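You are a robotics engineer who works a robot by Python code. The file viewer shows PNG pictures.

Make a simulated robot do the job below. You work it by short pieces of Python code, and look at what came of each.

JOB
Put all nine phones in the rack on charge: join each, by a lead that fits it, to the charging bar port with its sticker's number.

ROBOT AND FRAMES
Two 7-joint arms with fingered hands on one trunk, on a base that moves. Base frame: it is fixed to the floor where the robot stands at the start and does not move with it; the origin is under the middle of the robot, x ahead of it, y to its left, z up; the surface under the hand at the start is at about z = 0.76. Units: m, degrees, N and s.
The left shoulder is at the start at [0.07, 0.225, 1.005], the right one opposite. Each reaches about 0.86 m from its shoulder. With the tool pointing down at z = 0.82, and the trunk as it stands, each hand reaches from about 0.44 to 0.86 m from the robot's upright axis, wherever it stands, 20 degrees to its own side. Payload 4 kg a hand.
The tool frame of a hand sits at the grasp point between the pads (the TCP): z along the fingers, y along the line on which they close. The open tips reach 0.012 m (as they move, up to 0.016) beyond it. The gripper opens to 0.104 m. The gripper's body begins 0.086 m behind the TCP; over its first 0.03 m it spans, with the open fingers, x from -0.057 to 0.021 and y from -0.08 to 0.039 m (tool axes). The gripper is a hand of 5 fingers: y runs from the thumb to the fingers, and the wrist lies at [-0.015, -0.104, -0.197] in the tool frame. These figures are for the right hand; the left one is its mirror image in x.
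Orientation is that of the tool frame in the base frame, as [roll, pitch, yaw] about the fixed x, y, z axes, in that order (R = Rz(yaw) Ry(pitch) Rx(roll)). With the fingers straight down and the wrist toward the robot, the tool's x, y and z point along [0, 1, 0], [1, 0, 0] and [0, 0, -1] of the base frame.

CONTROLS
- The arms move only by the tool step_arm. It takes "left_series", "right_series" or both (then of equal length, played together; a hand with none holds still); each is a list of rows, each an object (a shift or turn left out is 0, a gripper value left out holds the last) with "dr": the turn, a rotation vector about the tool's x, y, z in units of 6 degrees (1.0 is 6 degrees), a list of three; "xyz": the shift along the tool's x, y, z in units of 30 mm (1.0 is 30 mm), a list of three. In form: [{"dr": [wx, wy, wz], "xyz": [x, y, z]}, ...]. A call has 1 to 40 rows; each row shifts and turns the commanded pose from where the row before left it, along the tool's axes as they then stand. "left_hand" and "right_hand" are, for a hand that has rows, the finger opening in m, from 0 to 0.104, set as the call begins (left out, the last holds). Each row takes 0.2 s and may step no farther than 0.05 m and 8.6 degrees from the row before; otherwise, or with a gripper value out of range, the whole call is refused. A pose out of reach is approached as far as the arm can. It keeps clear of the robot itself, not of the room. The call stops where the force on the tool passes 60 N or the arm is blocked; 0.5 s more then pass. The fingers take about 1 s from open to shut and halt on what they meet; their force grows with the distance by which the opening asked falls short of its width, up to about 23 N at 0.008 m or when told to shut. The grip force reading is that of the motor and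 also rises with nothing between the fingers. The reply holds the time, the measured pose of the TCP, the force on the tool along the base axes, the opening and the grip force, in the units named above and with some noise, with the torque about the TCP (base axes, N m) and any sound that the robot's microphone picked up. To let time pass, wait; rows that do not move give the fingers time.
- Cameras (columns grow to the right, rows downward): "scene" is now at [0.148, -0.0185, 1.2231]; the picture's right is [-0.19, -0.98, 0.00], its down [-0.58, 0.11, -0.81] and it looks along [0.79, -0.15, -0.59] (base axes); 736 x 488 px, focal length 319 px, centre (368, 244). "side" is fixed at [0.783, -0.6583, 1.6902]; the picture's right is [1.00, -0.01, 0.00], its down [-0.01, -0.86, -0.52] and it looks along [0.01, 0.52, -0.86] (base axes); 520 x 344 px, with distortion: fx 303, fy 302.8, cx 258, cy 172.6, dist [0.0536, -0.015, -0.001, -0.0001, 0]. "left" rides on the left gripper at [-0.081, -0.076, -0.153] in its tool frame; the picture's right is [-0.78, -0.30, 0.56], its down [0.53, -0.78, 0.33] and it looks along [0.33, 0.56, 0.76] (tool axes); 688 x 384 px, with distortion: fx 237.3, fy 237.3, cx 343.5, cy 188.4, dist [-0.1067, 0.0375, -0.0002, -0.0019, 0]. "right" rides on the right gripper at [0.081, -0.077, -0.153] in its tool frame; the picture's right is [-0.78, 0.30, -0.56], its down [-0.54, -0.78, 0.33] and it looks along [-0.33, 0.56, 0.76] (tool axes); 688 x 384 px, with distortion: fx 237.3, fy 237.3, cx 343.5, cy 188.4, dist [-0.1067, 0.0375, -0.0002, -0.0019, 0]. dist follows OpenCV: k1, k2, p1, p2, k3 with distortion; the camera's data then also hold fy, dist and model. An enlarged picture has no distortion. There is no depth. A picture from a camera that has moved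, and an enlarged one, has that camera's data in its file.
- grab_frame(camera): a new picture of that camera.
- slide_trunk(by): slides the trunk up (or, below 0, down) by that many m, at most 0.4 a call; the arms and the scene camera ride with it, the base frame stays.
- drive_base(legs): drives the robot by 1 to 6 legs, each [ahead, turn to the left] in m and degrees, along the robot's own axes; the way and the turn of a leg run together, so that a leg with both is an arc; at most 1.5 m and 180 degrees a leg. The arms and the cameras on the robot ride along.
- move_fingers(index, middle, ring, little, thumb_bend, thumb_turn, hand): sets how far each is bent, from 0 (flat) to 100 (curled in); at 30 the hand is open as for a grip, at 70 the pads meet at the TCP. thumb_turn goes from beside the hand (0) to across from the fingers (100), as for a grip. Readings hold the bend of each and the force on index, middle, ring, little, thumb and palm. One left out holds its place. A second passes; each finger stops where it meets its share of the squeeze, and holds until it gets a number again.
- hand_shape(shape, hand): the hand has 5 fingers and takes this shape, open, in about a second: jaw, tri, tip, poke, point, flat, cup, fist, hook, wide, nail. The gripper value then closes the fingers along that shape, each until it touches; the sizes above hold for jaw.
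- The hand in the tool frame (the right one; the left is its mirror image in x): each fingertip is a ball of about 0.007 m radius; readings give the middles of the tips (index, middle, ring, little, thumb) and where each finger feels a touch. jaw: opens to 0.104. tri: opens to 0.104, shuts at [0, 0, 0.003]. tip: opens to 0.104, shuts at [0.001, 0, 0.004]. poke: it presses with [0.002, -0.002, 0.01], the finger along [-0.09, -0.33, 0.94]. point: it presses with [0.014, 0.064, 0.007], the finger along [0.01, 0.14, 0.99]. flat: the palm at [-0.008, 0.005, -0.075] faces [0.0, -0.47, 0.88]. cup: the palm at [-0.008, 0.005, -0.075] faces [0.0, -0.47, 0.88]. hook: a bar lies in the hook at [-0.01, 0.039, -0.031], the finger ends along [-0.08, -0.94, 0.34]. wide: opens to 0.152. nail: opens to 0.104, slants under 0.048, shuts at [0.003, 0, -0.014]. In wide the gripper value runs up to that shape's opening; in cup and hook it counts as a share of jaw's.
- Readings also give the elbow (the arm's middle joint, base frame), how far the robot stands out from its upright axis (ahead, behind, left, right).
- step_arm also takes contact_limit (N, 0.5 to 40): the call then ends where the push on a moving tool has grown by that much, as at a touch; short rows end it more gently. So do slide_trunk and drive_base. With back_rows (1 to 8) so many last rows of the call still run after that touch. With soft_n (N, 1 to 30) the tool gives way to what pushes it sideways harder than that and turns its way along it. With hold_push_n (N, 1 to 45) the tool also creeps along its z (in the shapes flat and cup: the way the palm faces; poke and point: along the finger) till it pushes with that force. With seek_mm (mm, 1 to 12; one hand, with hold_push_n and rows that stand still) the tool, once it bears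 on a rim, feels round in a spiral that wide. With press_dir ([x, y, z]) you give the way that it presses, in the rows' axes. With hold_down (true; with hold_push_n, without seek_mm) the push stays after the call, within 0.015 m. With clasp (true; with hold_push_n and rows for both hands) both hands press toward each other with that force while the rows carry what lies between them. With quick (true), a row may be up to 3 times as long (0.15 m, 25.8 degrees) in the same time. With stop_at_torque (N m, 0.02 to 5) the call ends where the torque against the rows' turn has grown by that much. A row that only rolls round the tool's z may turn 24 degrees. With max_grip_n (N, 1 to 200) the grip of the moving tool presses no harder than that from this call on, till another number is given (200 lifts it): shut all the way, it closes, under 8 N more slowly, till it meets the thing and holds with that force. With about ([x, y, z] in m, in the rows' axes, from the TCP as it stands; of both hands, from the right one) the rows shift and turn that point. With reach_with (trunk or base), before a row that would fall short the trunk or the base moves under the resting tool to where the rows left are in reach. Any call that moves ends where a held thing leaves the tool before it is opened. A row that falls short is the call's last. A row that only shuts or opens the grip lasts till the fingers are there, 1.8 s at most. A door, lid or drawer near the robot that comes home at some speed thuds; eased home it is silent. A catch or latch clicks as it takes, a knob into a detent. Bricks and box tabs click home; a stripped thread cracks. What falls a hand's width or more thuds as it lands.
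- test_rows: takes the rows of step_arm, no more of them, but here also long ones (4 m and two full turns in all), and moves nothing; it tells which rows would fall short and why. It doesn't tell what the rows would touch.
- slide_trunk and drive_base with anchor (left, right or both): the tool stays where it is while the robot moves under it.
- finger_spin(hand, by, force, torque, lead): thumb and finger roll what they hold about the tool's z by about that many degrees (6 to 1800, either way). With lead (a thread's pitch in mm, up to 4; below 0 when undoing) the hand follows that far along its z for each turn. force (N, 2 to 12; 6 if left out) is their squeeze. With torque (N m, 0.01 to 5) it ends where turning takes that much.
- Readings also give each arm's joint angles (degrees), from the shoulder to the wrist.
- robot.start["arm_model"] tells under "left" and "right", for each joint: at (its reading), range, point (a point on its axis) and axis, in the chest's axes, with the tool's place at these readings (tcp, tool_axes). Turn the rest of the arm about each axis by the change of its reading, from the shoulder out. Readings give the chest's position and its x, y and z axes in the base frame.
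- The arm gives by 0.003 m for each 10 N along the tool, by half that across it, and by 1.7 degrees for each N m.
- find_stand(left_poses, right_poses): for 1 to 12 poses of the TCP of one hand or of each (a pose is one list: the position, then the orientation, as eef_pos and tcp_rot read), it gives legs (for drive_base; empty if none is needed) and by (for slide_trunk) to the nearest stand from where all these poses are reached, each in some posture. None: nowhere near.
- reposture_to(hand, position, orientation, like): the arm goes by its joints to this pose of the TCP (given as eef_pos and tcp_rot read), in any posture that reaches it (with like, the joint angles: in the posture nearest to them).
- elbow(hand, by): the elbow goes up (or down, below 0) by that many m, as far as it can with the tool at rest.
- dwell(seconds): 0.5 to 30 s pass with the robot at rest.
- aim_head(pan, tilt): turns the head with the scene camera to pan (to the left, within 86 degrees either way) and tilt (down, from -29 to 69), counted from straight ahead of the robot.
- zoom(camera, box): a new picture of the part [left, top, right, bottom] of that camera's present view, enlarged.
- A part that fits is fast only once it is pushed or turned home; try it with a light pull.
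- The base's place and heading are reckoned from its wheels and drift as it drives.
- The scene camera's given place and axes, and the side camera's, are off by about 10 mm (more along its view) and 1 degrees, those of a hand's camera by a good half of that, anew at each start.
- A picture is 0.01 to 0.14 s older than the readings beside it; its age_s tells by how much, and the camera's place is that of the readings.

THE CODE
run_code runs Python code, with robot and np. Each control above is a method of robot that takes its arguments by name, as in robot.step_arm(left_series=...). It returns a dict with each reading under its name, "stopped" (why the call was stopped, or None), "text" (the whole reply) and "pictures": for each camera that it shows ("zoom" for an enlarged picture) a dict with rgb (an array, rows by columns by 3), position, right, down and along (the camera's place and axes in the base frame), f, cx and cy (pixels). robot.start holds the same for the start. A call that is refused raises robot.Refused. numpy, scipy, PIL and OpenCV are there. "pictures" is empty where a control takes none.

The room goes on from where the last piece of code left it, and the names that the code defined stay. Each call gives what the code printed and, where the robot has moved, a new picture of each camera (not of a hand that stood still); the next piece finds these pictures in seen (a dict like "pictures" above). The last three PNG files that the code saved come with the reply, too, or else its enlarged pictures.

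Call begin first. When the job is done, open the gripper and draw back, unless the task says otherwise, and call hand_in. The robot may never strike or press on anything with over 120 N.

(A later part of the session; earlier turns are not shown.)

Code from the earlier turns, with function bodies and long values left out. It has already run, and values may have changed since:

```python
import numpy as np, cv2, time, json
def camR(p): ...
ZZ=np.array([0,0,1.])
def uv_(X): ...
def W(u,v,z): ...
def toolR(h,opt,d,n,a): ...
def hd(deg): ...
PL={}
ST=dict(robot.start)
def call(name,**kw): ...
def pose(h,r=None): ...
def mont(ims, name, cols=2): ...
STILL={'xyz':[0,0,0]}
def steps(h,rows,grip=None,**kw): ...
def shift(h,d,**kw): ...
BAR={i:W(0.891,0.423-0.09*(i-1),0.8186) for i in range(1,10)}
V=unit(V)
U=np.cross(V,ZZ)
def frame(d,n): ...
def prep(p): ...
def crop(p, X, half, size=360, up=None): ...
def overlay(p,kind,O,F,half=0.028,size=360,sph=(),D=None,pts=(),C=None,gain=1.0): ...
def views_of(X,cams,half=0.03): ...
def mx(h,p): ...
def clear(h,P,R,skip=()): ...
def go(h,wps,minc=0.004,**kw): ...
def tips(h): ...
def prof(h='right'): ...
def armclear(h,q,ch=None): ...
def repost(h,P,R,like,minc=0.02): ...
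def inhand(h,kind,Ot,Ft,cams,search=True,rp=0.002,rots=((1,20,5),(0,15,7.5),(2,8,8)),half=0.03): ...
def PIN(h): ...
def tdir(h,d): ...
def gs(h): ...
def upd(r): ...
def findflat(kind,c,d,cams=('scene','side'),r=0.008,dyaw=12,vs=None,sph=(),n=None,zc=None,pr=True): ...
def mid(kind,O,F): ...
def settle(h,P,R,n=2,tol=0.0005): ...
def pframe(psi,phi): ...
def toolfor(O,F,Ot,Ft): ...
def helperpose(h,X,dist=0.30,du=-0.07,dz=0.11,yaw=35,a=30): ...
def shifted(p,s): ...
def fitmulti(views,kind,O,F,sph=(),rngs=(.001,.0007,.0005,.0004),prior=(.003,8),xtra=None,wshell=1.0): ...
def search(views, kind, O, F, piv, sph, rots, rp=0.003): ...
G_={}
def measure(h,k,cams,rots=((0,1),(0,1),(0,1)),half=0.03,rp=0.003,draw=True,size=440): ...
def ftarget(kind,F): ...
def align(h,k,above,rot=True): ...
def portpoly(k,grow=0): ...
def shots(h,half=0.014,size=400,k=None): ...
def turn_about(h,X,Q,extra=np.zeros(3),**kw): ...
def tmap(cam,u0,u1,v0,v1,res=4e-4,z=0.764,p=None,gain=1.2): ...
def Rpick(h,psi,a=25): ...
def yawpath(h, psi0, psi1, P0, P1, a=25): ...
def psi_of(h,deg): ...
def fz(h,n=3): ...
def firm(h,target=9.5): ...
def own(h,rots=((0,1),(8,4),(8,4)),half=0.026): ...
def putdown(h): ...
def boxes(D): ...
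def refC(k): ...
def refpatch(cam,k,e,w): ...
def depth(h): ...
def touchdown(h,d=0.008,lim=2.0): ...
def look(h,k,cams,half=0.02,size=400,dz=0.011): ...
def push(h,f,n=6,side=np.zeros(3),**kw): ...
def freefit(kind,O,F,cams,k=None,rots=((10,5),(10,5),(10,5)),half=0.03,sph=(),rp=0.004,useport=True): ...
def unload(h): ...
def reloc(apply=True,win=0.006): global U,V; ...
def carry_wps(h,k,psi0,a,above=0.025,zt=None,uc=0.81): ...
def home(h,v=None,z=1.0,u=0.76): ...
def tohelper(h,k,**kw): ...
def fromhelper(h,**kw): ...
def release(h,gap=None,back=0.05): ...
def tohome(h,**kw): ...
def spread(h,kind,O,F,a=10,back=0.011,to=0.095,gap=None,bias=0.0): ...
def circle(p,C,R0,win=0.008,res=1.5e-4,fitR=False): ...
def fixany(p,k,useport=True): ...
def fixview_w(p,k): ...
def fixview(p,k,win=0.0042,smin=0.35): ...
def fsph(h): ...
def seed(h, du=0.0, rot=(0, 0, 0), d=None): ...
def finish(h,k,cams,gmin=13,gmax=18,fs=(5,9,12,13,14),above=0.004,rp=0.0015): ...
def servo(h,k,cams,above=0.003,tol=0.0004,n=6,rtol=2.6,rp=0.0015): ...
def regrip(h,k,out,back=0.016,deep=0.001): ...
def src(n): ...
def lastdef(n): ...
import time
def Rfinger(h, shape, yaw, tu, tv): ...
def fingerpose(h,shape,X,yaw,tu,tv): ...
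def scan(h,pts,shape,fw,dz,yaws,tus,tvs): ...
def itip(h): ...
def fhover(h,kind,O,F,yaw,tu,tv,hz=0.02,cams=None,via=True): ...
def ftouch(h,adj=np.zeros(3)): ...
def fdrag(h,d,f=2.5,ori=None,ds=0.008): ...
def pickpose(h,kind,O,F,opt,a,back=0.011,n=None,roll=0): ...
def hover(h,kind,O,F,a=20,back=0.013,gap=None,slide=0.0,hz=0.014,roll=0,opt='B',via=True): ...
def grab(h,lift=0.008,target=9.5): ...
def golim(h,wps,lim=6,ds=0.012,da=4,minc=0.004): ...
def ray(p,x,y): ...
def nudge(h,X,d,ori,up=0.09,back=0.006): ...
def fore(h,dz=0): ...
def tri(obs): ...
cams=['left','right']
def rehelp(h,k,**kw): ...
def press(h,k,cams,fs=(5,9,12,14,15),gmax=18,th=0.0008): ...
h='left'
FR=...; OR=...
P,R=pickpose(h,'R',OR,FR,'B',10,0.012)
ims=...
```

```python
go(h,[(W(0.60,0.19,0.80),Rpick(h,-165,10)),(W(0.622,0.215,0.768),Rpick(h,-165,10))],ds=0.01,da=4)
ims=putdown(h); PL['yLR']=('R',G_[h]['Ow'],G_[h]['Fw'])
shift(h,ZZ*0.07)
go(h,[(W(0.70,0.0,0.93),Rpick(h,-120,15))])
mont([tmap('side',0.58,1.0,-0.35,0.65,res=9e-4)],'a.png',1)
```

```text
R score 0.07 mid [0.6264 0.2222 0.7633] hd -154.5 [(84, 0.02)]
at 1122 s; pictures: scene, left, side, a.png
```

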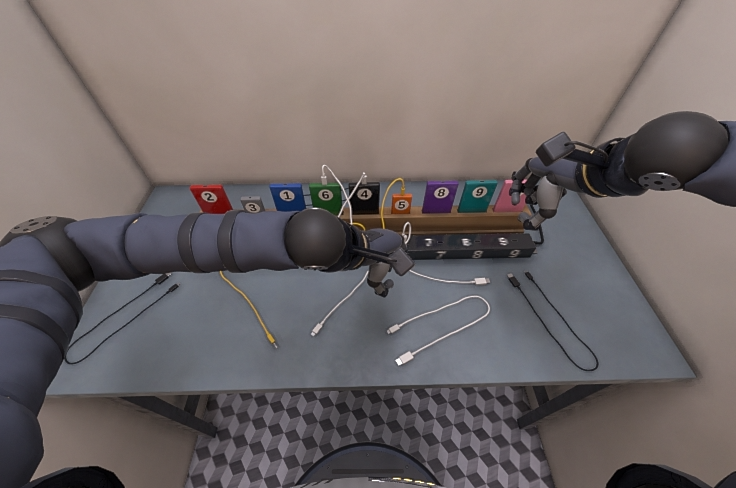

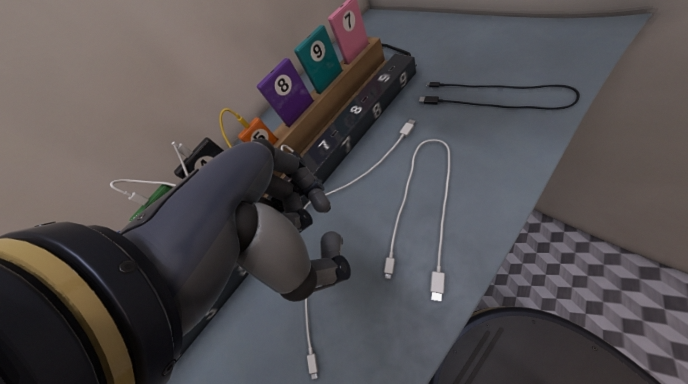

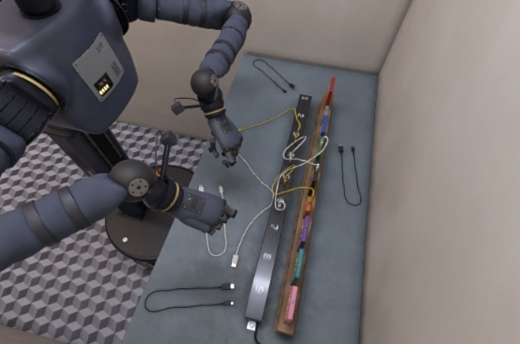

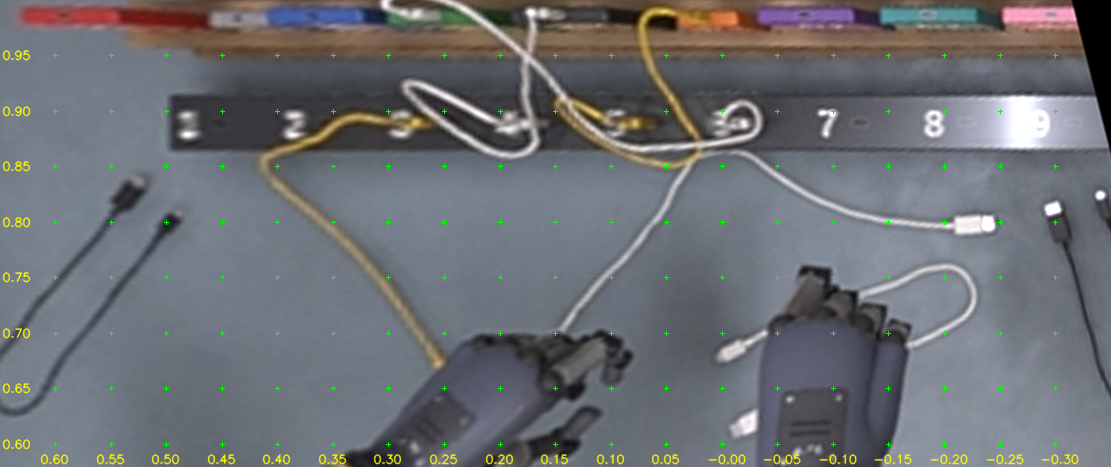

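```python
go(h,[(W(0.70,0.30,0.90),Rpick(h,-100,15)),(W(0.74,0.42,0.88),Rpick(h,-80,20))])
X=BAR[2]+ZZ*0.01
ims=[np.clip(crop(p,X,0.11,450)['rgb']*1.3,0,255).astype(np.uint8) for p in views_of(X,['scene','left','side'],0.12)]
mont(ims,'a.png',3)
```

```text
at 1127 s; pictures: scene, left, side, a.png
```

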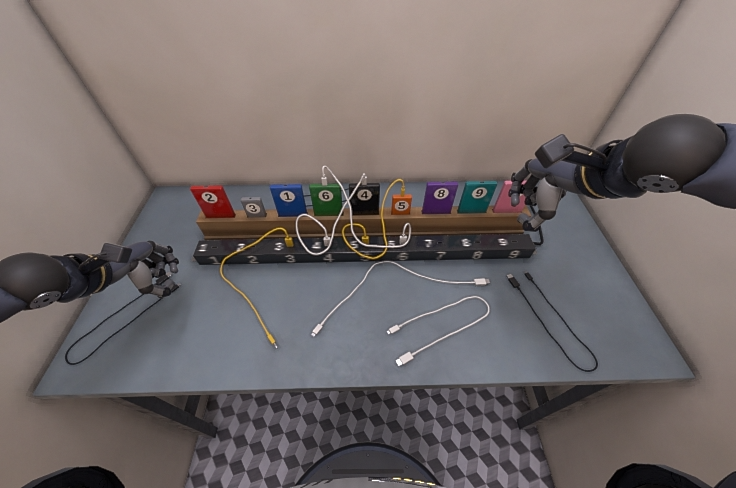

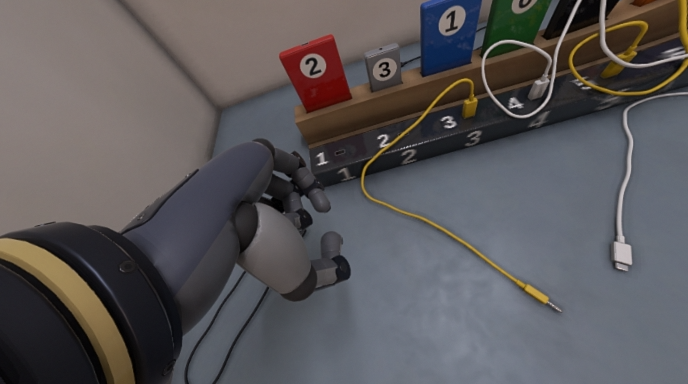

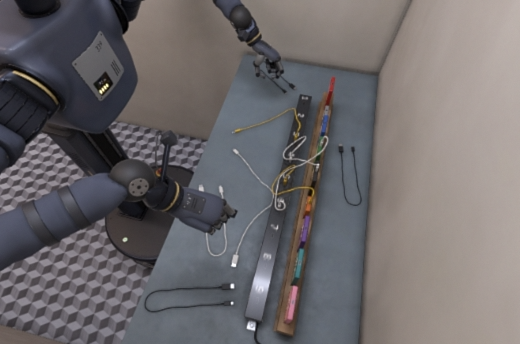

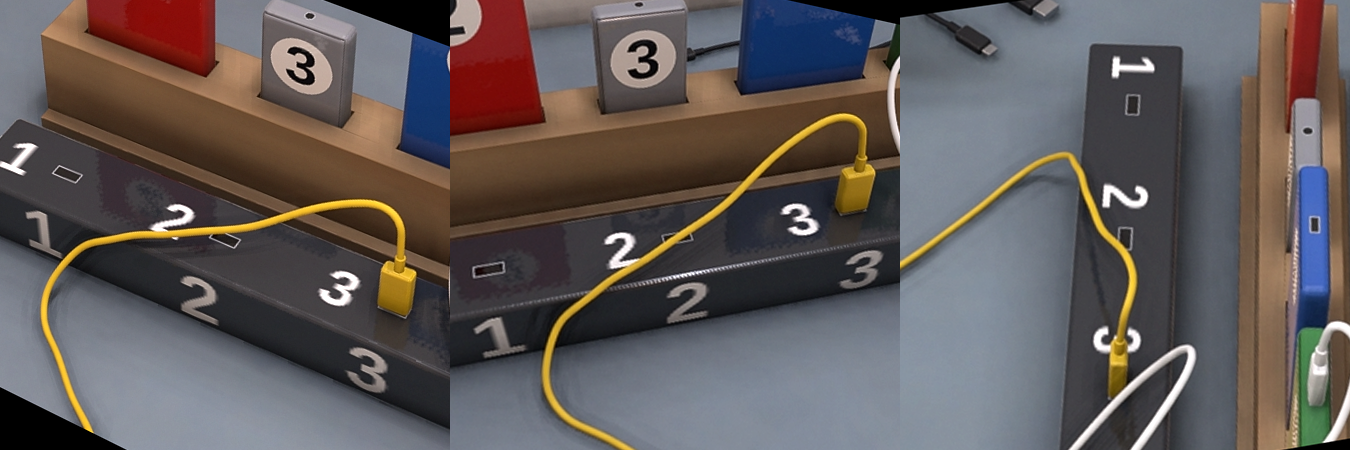

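```python
go('right',[home('right',v=-0.40,z=1.10,u=0.86)])
OA,FA,vs=findflat('A',W(0.798,-0.222,0),hd(-90),cams=['scene'],r=0.008)
go(h,[(W(0.72,0.2,0.93),Rpick(h,-90,20)),(W(0.76,-0.15,0.88),Rpick(h,-90,22))])
ims=hover(h,'A',OA,FA,a=22,back=0.016)
ims+=grab(h)
mont(ims,'a.png',3)
```

```text
A score 0.57 mid [ 0.7971 -0.2207  0.7635] hd -87.8 [(230, 0.52)]
NOT MOVED (0.0227, 'pip_m', 'table') left hand would fall short: row 3 (row 3: the arm would meet the robot's body; short by 0.027 m and 0.0 degrees; the last pose is in reach with the trunk moved by -0.05 m; with reach_with the robot looks for a place from which the rows are in reach)
left fingertips at the last pose, as now bent (base frame): [[0.74, -0.411, 0.779], [0.721, -0.383, 0.806], [0.722, -0.364, 0.809], [0.723, -0.352, 0.809], [0.7, -0.401, 0.781]]
Traceback (most recent call last):
  File "code149", line 5, in <module>
    ims=hover(h,'A',OA,FA,a=22,back=0.016)
RuntimeError: path
at 1135 s; pictures: scene, right, left, side, 2348_zoom.png
```

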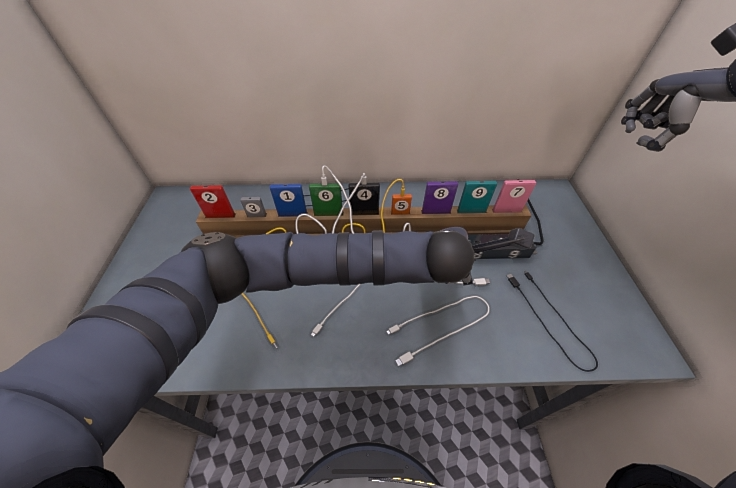

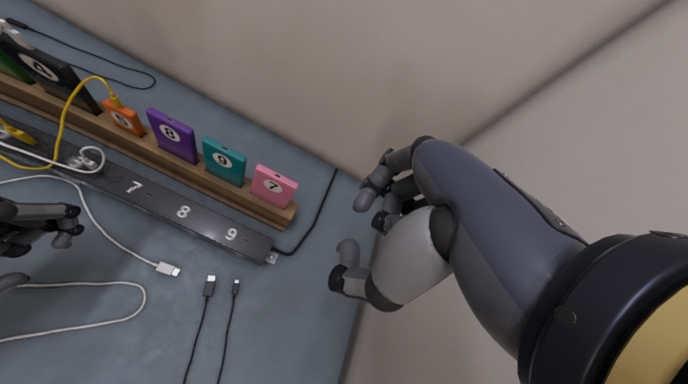

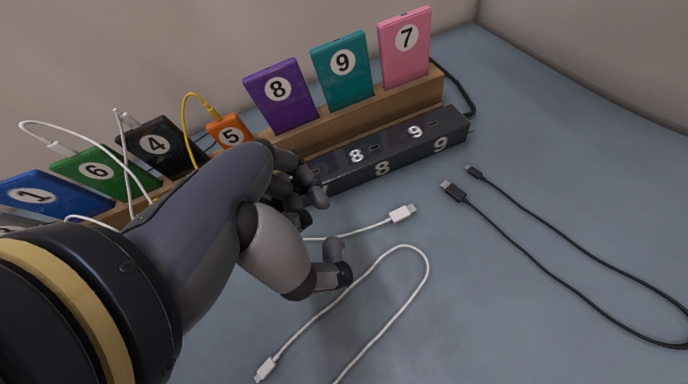

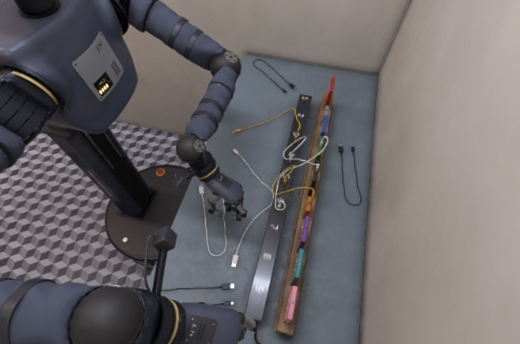

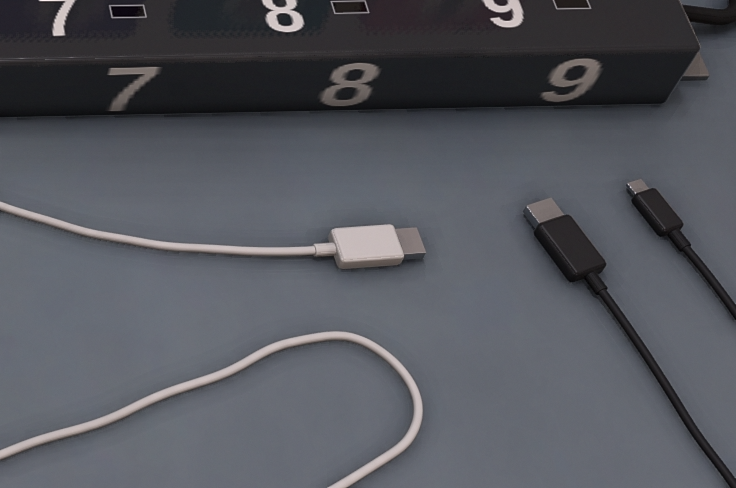

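```python
shift(h,ZZ*0.08+V*0.03)
r=call('slide_trunk',by=-0.09); print(r['stopped'],uv_(ST['chest position']),uv_(pose('left')[0]),uv_(pose('right')[0]))
ims=hover(h,'A',OA,FA,a=22,back=0.016)
ims+=grab(h)
mont(ims,'a.png',3)
```

```text
None [0.2784 0.0528 1.1148] [ 0.7584 -0.1189  0.8735] [ 0.8586 -0.4004  1.0121]
A score 0.72 mid [ 0.7994 -0.2219  0.7635] hd -86.3 [(168, 0.92)]
touch True tip z [0.7674 0.7685] [0.1, 0.0, 0.0, 0.1, 1.7, 0.0] F [0.2, -0.2, 2.2]
gap 0.0115 motor 5.2 ff [7.5, 0.0, 0.0, 0.0, 6.5] tips [-0.003, 0.0123, -0.0129] [-0.0032, -0.0141, -0.0152] touch ([-0.001, 0.0084, -0.01], [-0.0022, -0.0095, -0.013]) F [-0.2, 0.5, 3.5] z 0.7533
gap 0.0116 motor 3.0 ff [3.8, 0.1, 0.1, 0.1, 3.8] tips [-0.0032, 0.0119, -0.013] [-0.0032, -0.0141, -0.0152] touch ([-0.0024, 0.0065, -0.0126], [-0.0031, -0.0087, -0.0138]) F [0.1, -0.6, -0.3] z 0.7611
max_grip 20.5 gap 0.0102 motor 8.9 ff [9.3, 0.0, 0.0, 0.0, 9.4] tips [-0.0023, 0.0121, -0.0124] [-0.0039, -0.0152, -0.0147] touch ([-0.001, 0.0076, -0.0097], [-0.0021, -0.0094, -0.0112]) F [0.8, -0.1, 0.0] z 0.7612
own [(190, 0.89)] pinch [-16.6   0.1   4.1] tilt a 24.7 skew 3.4 roll 0.3
at 1150 s; pictures: scene, right, left, side, a.png
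```

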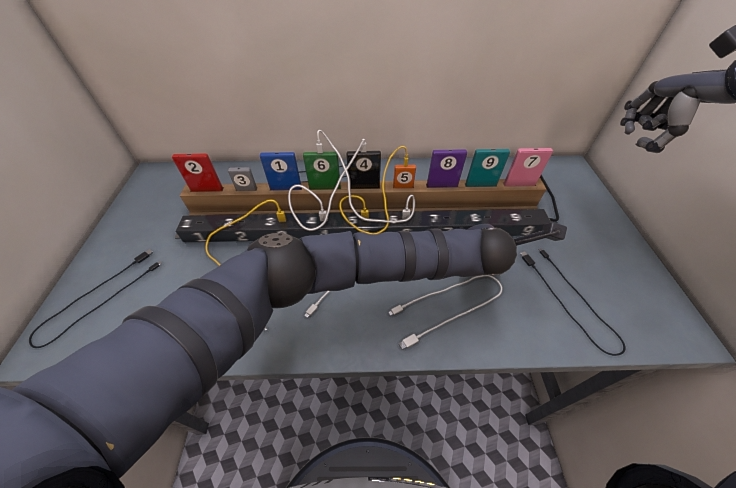

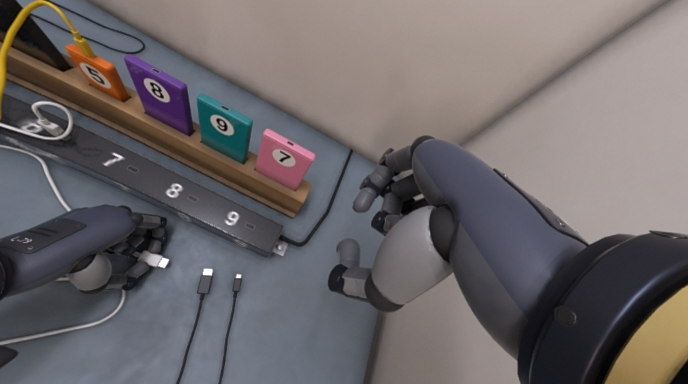

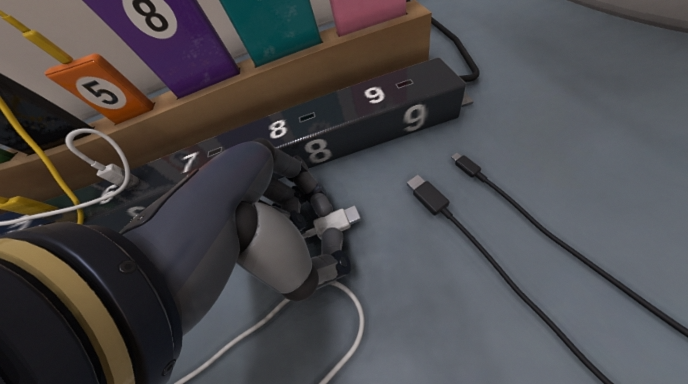

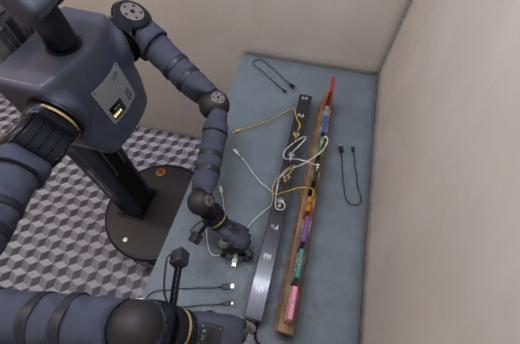

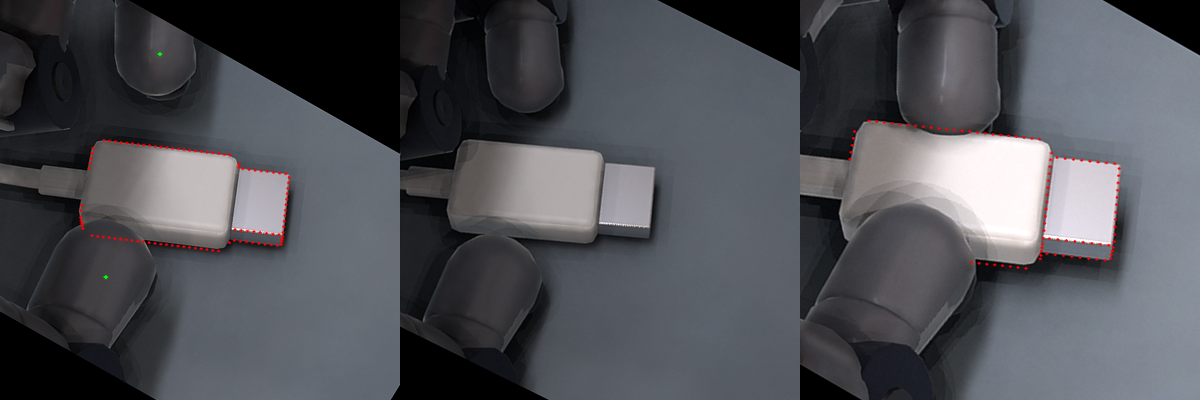

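```python
code='''
def plugwp(h,u,v,z,psi,phi,a):
    g=G_[h]; Ftn=toolR(h,'B',U,ZZ,a).T@frame(U,ZZ); return toolfor(W(u,v,z),pframe(psi,phi),g['Ot'],Ftn)
'''
open('lib42.py','a').write(code); exec(code)
k=('b',2); c=uv_(BAR[2])
go(h,[plugwp(h,0.785,-0.22,0.82,-90,0,22),plugwp(h,0.74,-0.08,0.86,-115,10,22)],ds=0.02,da=5)
r=call('slide_trunk',by=0.09); print(r['stopped'],uv_(ST['chest position'])); gs(h)
go(h,[plugwp(h,0.75,0.15,0.95,-155,50,22),plugwp(h,0.83,c[1],0.90,-180,90,22),plugwp(h,c[0],c[1],0.87,-180,90,22),plugwp(h,c[0],c[1],c[2]+0.035,-180,90,22)],ds=0.02,da=5); gs(h)
tohelper('right',k,du=-0.03,dz=0.20,dist=0.38,yaw=30)
measure(h,k,cams,rots=((8,8),(8,4),(8,4)),rp=0.004)
mont(G_[h]['ims'],'a.png',2); gs(h)
```

```text
None [0.2798 0.0536 1.206 ]
gap 0.0102 motor 8.7 ff [9.5, 0.1, 0.1, 0.0, 9.5] tips [-0.0023, 0.0121, -0.0124] [-0.003, -0.0152, -0.0147] touch ([-0.0001, 0.0065, -0.0096], [-0.0008, -0.0092, -0.0116]) F [-0.4, 0.8, 0.1] z 0.9423
gap 0.0103 motor 8.9 ff [9.0, 0.0, 0.1, 0.0, 9.2] tips [-0.0023, 0.0121, -0.0124] [-0.0024, -0.0149, -0.0155] touch ([0.0001, 0.0062, -0.008], [-0.0008, -0.0094, -0.0114]) F [0.5, -0.9, -0.4] z 0.8471
helper [0.9717 0.0984 0.993 ]
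tip-port mm [ 3.33  2.61 26.34] rot uvz [-0.2 -0.2 -0.8] [(178, 0.84), (118, 0.82)] [(0.77, [0.2, 0.7, -0.7]), (0.75, [0.7, -0.8, -1.5])] S [[0.0, -0.0], [0.0, -0.0]] pinch [-14.9   1.1   5.5]
gap 0.0103 motor 9.4 ff [8.5, 0.0, 0.1, 0.1, 8.5] tips [-0.0023, 0.0121, -0.0124] [-0.0031, -0.0148, -0.0151] touch ([-0.0003, 0.0069, -0.0103], [-0.0009, -0.0082, -0.0123]) F [0.5, 0.4, -1.5] z 0.8473
at 1168 s; pictures: scene, right, left, side, a.png
```

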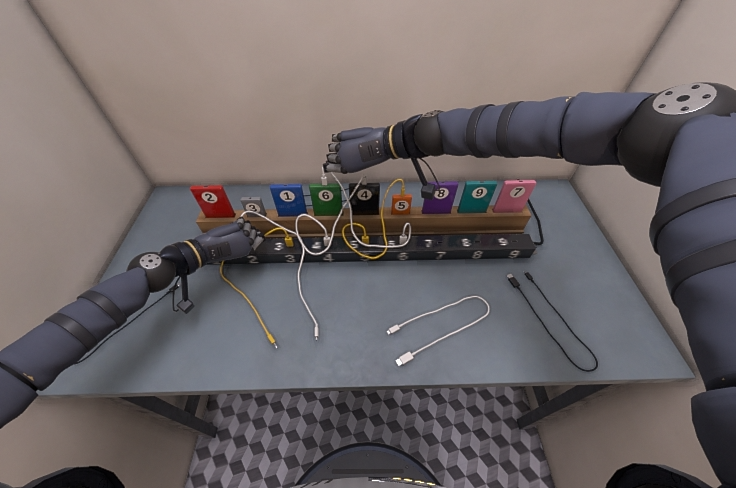

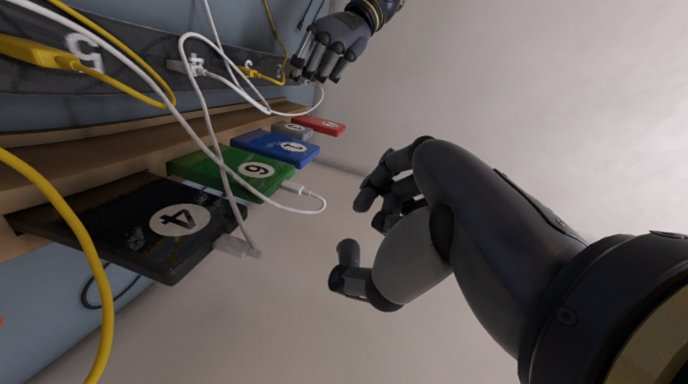

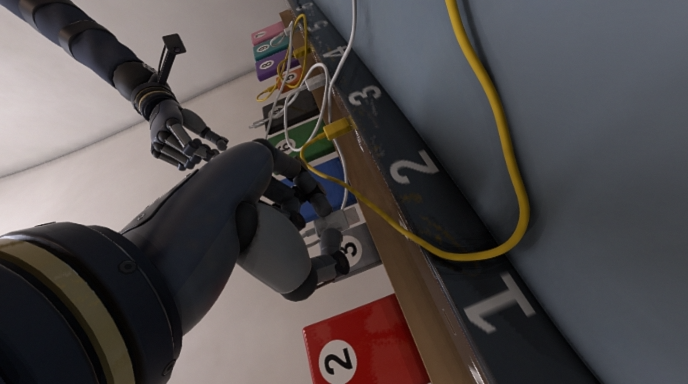

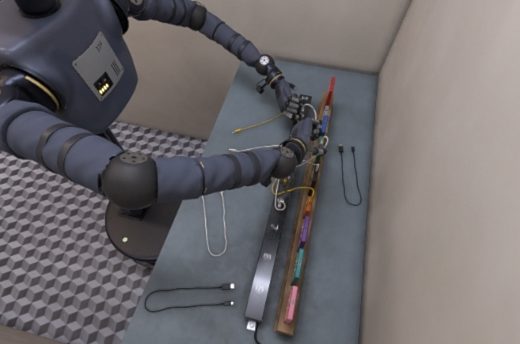

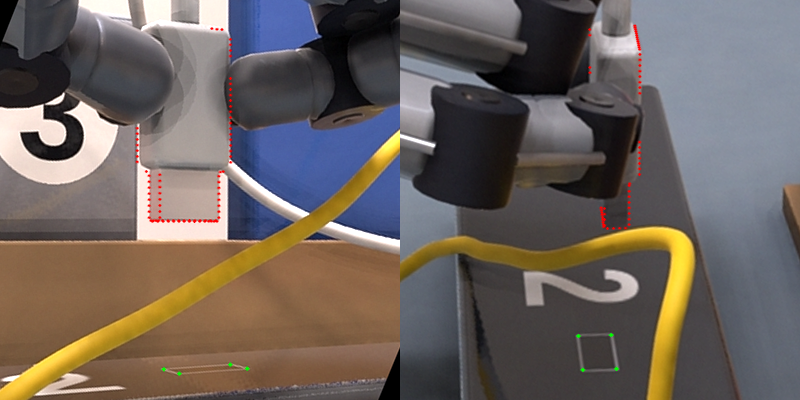

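```python
X=BAR[2]+ZZ*0.02
pa,pb=[crop(fixany(p,k),X,0.06,600) for p in views_of(X,['left','right'],0.07)]
def ymask(im):
    hsv=cv2.cvtColor(im,cv2.COLOR_RGB2HSV); return ((hsv[...,0]>18)&(hsv[...,0]<32)&(hsv[...,1]>170)&(hsv[...,2]>70)).astype(np.uint8)
da_,db_=[cv2.distanceTransform(ymask(p['rgb']),cv2.DIST_L2,3) for p in (pa,pb)]
for v in np.arange(0.27,0.375,0.01):
    uu,zz=np.meshgrid(np.arange(0.85,0.92,0.0005),np.arange(0.795,0.87,0.0005)); Xs=np.outer(uu.ravel(),U)+V*v+np.outer(zz.ravel(),ZZ)
    s=np.ones(len(Xs))*99
    for p,d in ((pa,da_),(pb,db_)):
        c=(Xs-p['position'])@camR(p); x=np.clip((c[:,0]/c[:,2]*p['f']+p['cx']).astype(int),0,599); y=np.clip((c[:,1]/c[:,2]*p['f']+p['cy']).astype(int),0,599); s=np.minimum(s,d[y,x])
    i=s.argmax(); print(round(v,3),round(uu.ravel()[i],4),round(zz.ravel()[i],4),round(s[i],1))
mont([pa['rgb'],pb['rgb']],'a.png',2)
```

```text
0.27 0.897 0.8465 4.6
0.28 0.9005 0.837 5.5
0.29 0.901 0.8285 6.4
0.3 0.9025 0.8225 7.4
0.31 0.9035 0.818 7.9
0.32 0.9045 0.8125 8.3
0.33 0.9055 0.8075 8.2
0.34 0.9065 0.8025 8.1
0.35 0.9075 0.7975 8.8
0.36 0.879 0.8025 6.1
0.37 0.8715 0.7995 5.5
at 1168 s; pictures: a.png
```

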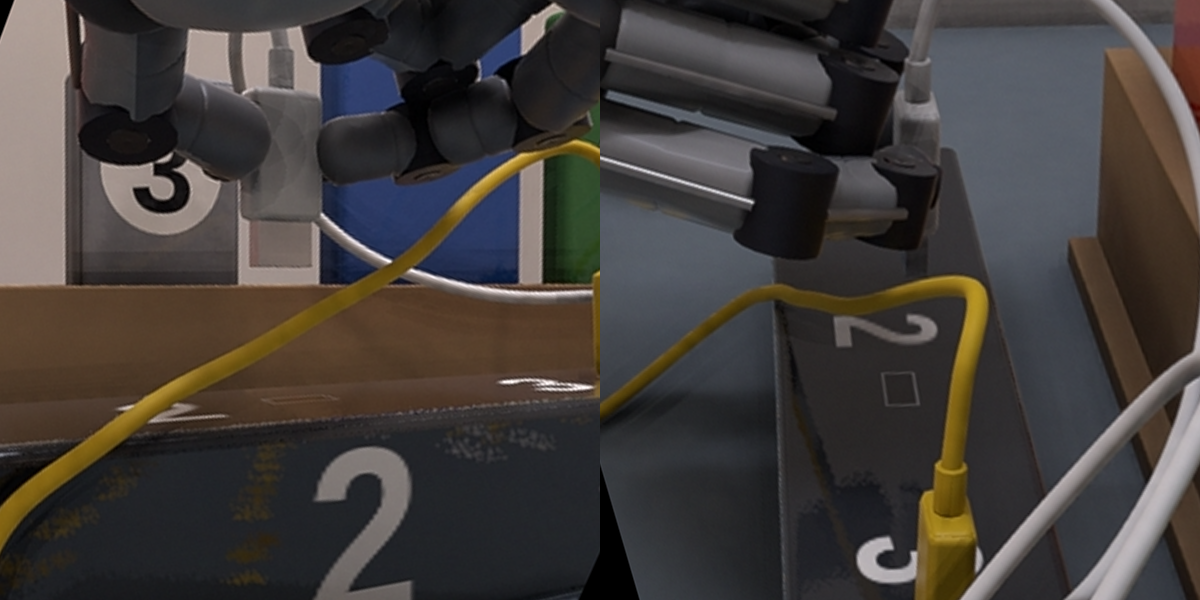

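```python
P,R=align(h,k,0.005)
print(clear(h,P+U*0.016,R))
go(h,[(P+U*0.016+ZZ*0.018,R),(P+U*0.016,R),(P-U*0.010,R),(P,R)],ds=0.004,minc=0.001); steps(h,[STILL]*2)
measure(h,k,cams,rots=((4,4),(4,4),(8,4)),rp=0.003)
mont(G_[h]['ims']+shots(h,k=k,size=400,half=0.018)[1::2],'a.png',4); gs(h)
```

```text
(0.0234, 'cam', 'table')
tip-port mm [-1.36 -0.3   4.18] rot uvz [0.3 1.3 1.4] [(161, 0.58), (131, 0.81)] [('ref', 0.95, [-0.0, 0.0, -1.2]), (0.65, [0.5, -0.7, -1.3])] S [[-0.0, 0.0], [-0.0, -0.0]] pinch [-14.3   2.4   7.3]
gap 0.0103 motor 9.4 ff [8.5, 0.0, 0.0, 0.1, 8.6] tips [-0.0023, 0.0121, -0.0124] [-0.0031, -0.0148, -0.0151] touch ([-0.0002, 0.0067, -0.0098], [-0.0006, -0.0087, -0.0122]) F [-0.4, -0.9, 0.6] z 0.825
at 1174 s; pictures: scene, left, side, a.png
```

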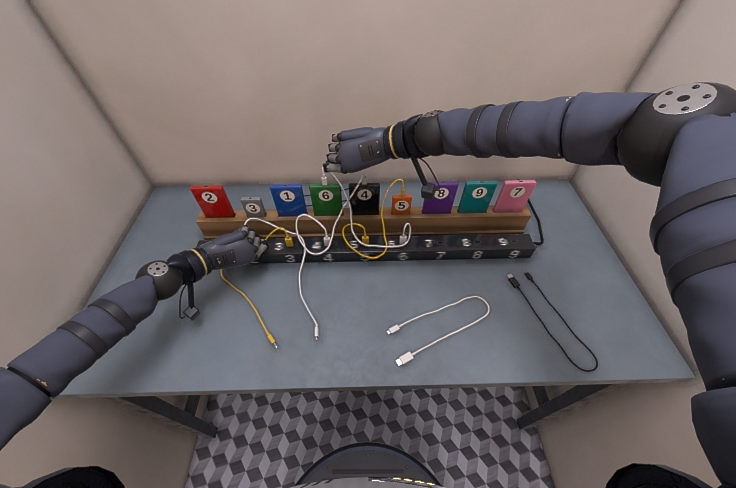

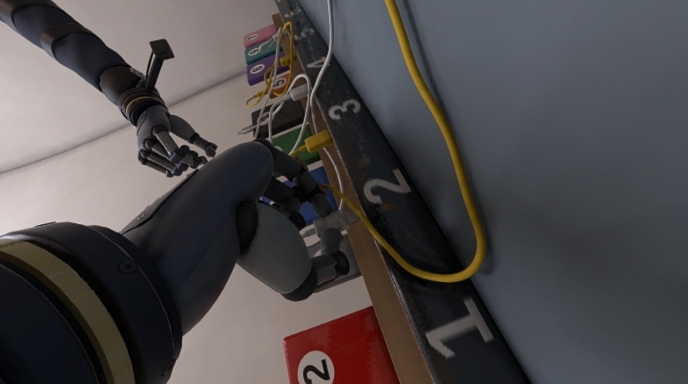

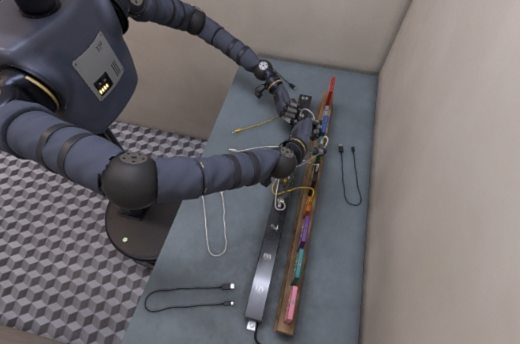

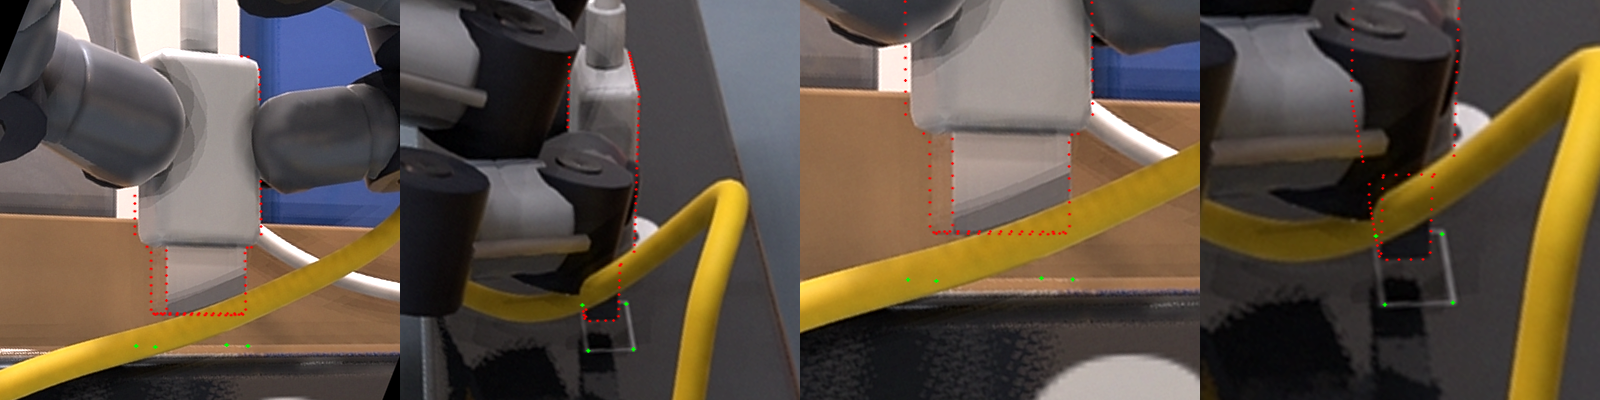

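```python
servo(h,k,cams,0.004,rp=0.0015,tol=0.0004)
mont(shots(h,k=k,size=350,half=0.018),'a.png',4); gs(h)
```

```text
tip-port mm [-0.31 -0.03  4.01] rot uvz [0.2 1.4 0.9] [(178, 0.57), (89, 0.92)] [('ref', 0.97, [0.6, 1.2, -0.3]), (0.55, [0.6, -0.7, -1.3])] S [[0.0, -0.0], [0.2, 0.1]] pinch [-15.9   2.7   5.6]
gap 0.0103 motor 9.0 ff [8.5, 0.1, 0.0, 0.0, 8.6] tips [-0.0023, 0.0121, -0.0124] [-0.0031, -0.0148, -0.0151] touch ([-0.0005, 0.0062, -0.0096], [-0.0005, -0.0093, -0.0113]) F [0.0, 0.5, -1.3] z 0.8255
at 1174 s; pictures: scene, side, a.png
```

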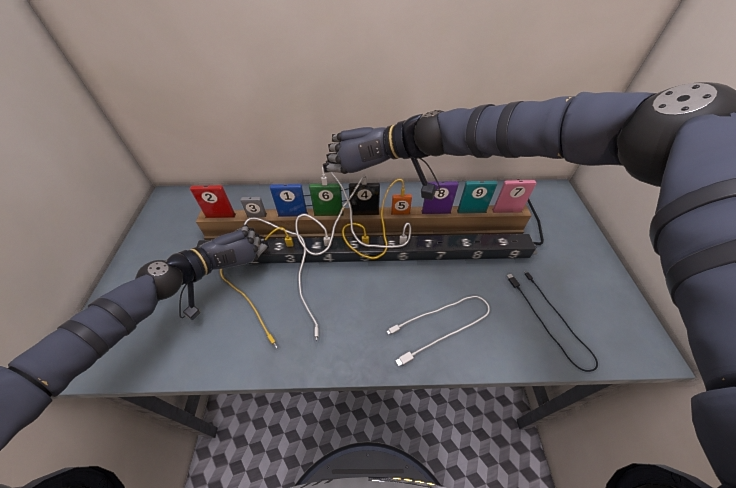

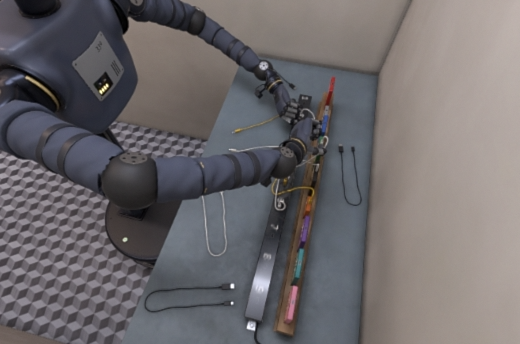

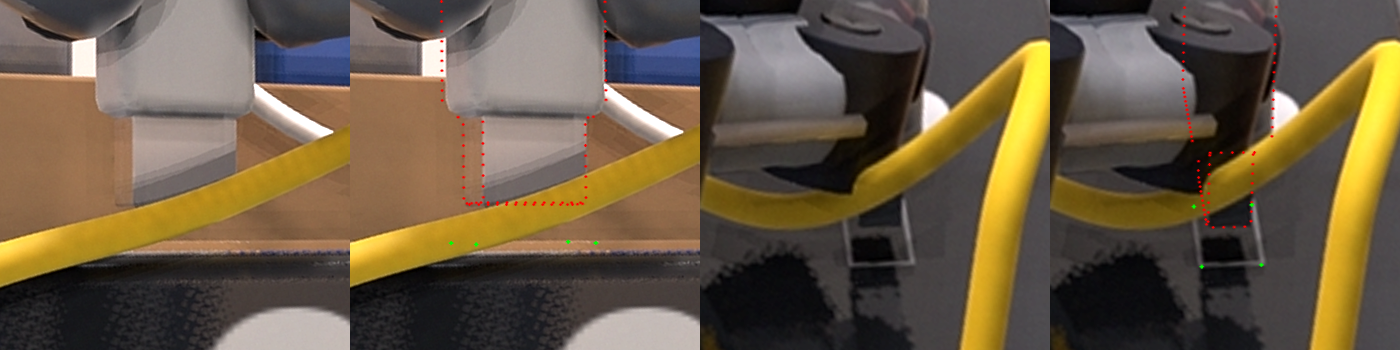

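```python
touchdown(h,0.009,2.5); G_[h]['gmin']=11
r=push(h,4,n=7,grip=0.0,max_grip_n=12.0)
ims=look(h,k,cams,size=300)
if depth(h)>2.2: ims+=press(h,k,cams,fs=(7,9),gmax=17)
gs(h); ims+=look(h,k,cams[1:],size=300); mont(ims,'a.png',5)
```

```text
touchdown True hand depth 2.0 heard None
push 4 hand depth 3.2 F [-0.  -0.4  2.7] gap 0.0088 grip 12.6 heard None
push 7 hand depth 3.9 F [-0.1 -1.9  6. ] gap 0.0086 grip 13.0 heard None
push 9 hand depth 5.6 F [ 0.  -3.4  8.4] gap 0.0084 grip 17.0 heard None
gap 0.0084 motor 17.0 ff [18.1, 0.0, 0.0, 0.0, 16.2] tips [-0.0069, 0.0113, -0.0131] [-0.0011, -0.0137, -0.0147] touch ([-0.0037, 0.0081, -0.0084], [-0.0033, -0.0084, -0.0102]) F [-0.2, -3.0, 8.1] z 0.8159
at 1182 s; pictures: scene, left, side, a.png
```

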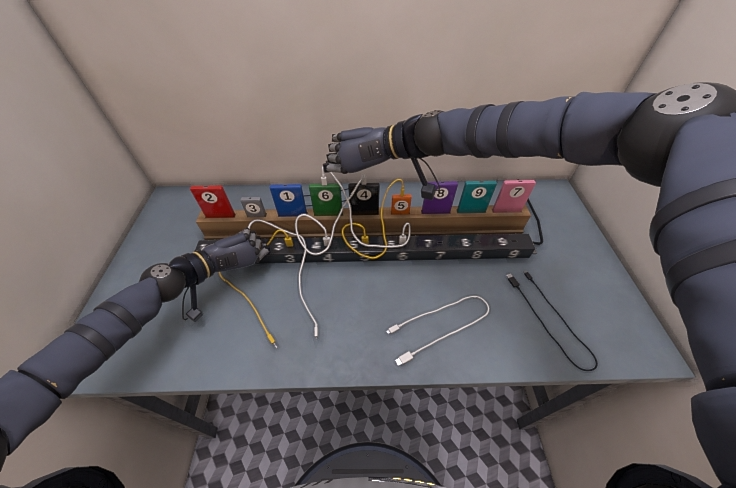

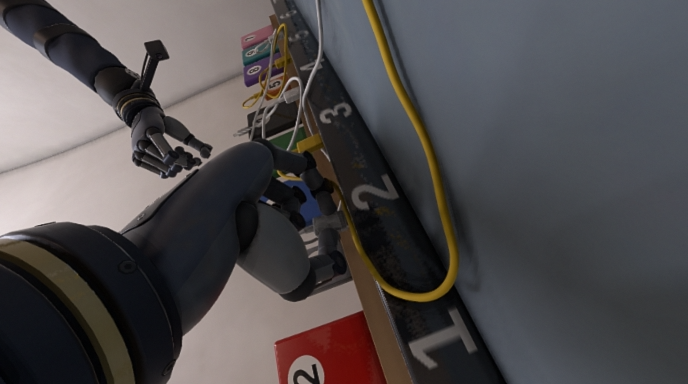

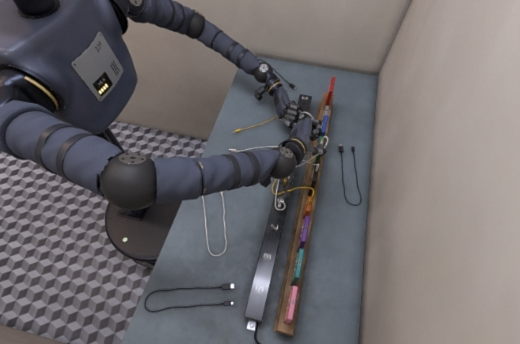

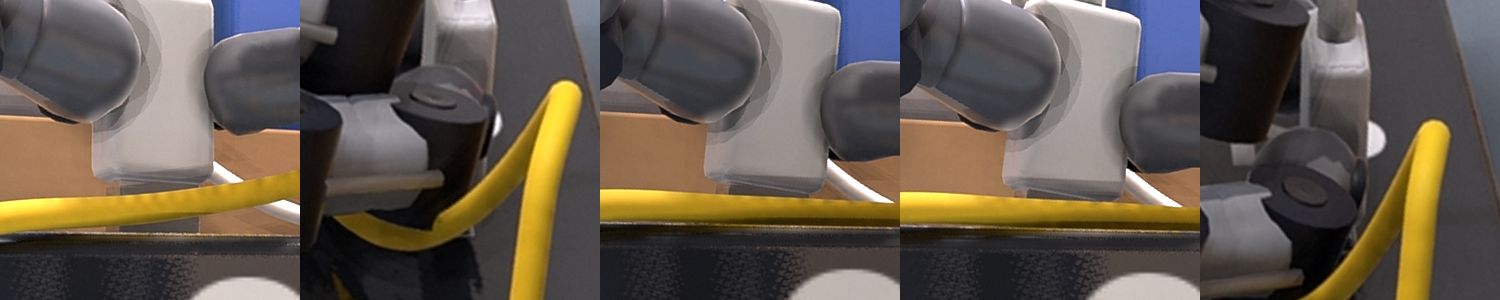

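```python
ims=regrip(h,k,0.005,back=0.019,deep=0.0005)
G_[h]['gmin']=12
ims+=press(h,k,cams,fs=(6,10,12,13,14),gmax=19)
gs(h); ims+=look(h,k,cams[1:],size=300); mont(ims,'a.png',4)
```

```text
unloaded [-0.9 -3.1  1.4]
regrip ('ref', 0.96, [0.5, 1.1, -0.8]) [4.7 0.6 4.1]
regrip ('ref', 0.96, [0.2, 0.5, 0.4]) [ 0.5  0.3 -0.9]
gap 0.0098 motor 6.1 ff [7.2, 0.0, 0.0, 0.1, 6.3] tips [-0.0034, 0.0117, -0.0133] [-0.0028, -0.0154, -0.0149] touch ([-0.0025, 0.0068, -0.0133], [-0.0028, -0.0088, -0.0149]) F [-0.7, -0.6, 0.6] z 0.8206
push 6 hand depth 6.1 F [-0.1 -0.8  4.4] gap 0.0095 grip 11.4 heard None
push 10 hand depth 6.5 F [ 0.4 -4.3  9. ] gap 0.0092 grip 18.5 heard None
push 12 hand depth 8.4 F [ 0.5 -5.3 11.2] gap 0.0092 grip 19.1 heard None
push 13 hand depth 8.9 F [ 0.3 -5.6 12.8] gap 0.0092 grip 18.7 heard None
push 14 hand depth 8.9 F [ 0.1 -5.4 12.6] gap 0.0092 grip 18.6 heard None
gap 0.0092 motor 18.6 ff [21.4, 0.0, 0.0, 0.0, 16.7] tips [-0.0043, 0.012, -0.013] [-0.0008, -0.0128, -0.0154] touch ([-0.0055, 0.0077, -0.0123], [-0.0013, -0.0082, -0.0158]) F [-1.1, -5.3, 10.5] z 0.8157
at 1198 s; pictures: scene, left, side, a.png
```

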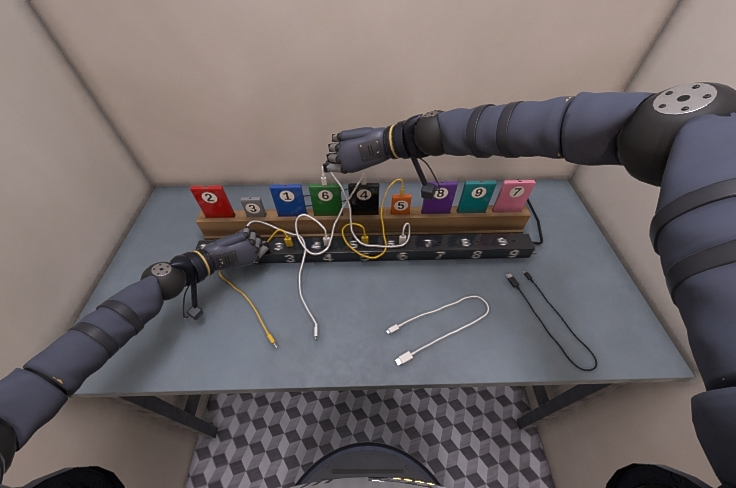

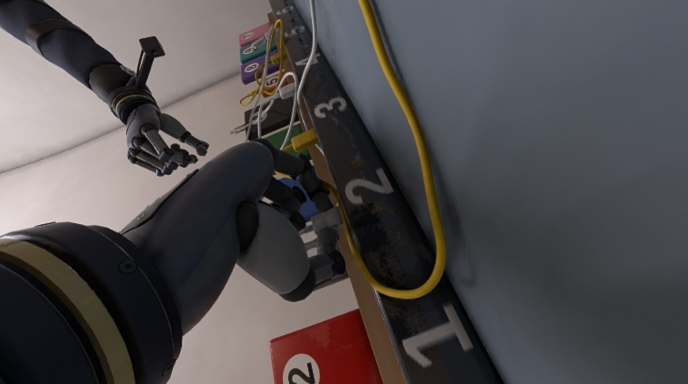

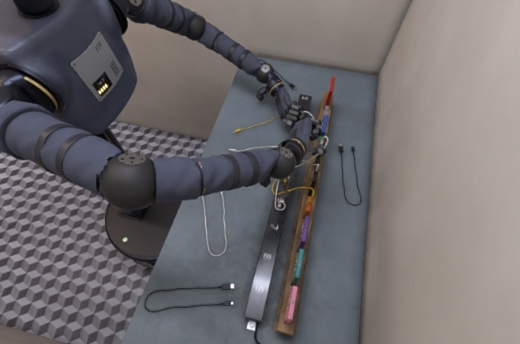

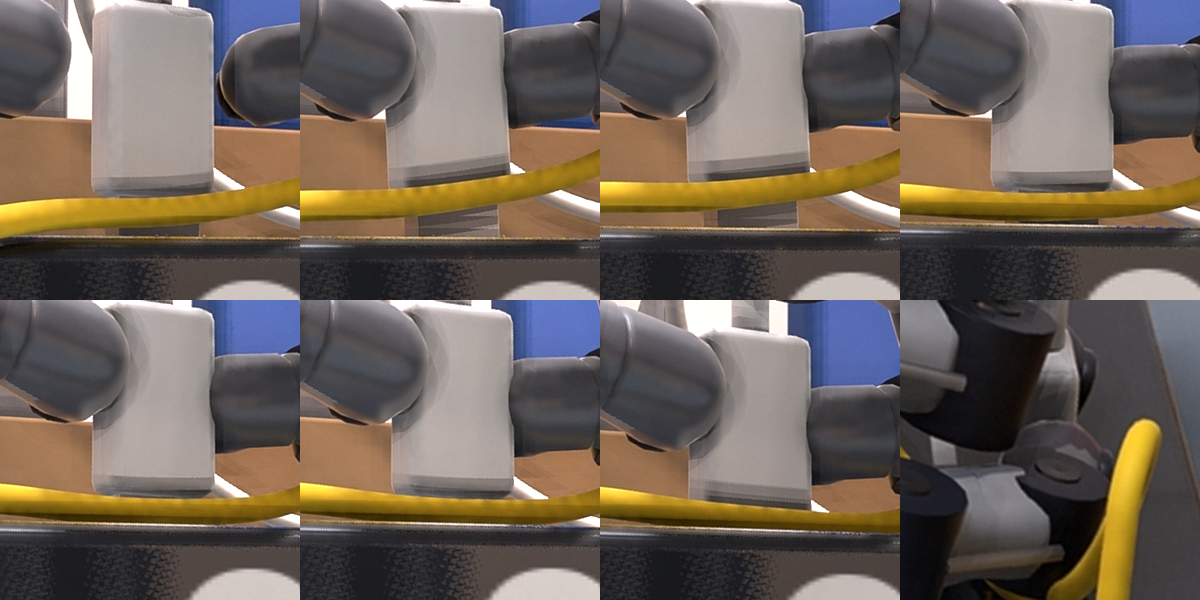

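```python
ims=[]
for i in range(3):
    r=push(h,13,n=7,side=-V*0.0011 if (ST[h+'_ft_force']@V)<-2 else np.zeros(3)); ims+=look(h,k,[h],size=300)
    if r.get('heard')=='snap': break
gs(h); ims+=look(h,k,['right'],size=300); mont(ims,'a.png',4)
```

```text
push 13 hand depth 13.3 F [-0.9 -3.  12.4] gap 0.0092 grip 19.0 heard snap
gap 0.0092 motor 19.0 ff [20.4, 0.1, 0.0, 0.0, 18.1] tips [-0.0046, 0.0105, -0.0131] [-0.0008, -0.0128, -0.0154] touch ([-0.0046, 0.0078, -0.0136], [-0.0016, -0.0082, -0.0162]) F [-0.9, -1.3, 13.4] z 0.8113
at 1200 s; pictures: scene, side, a.png
```

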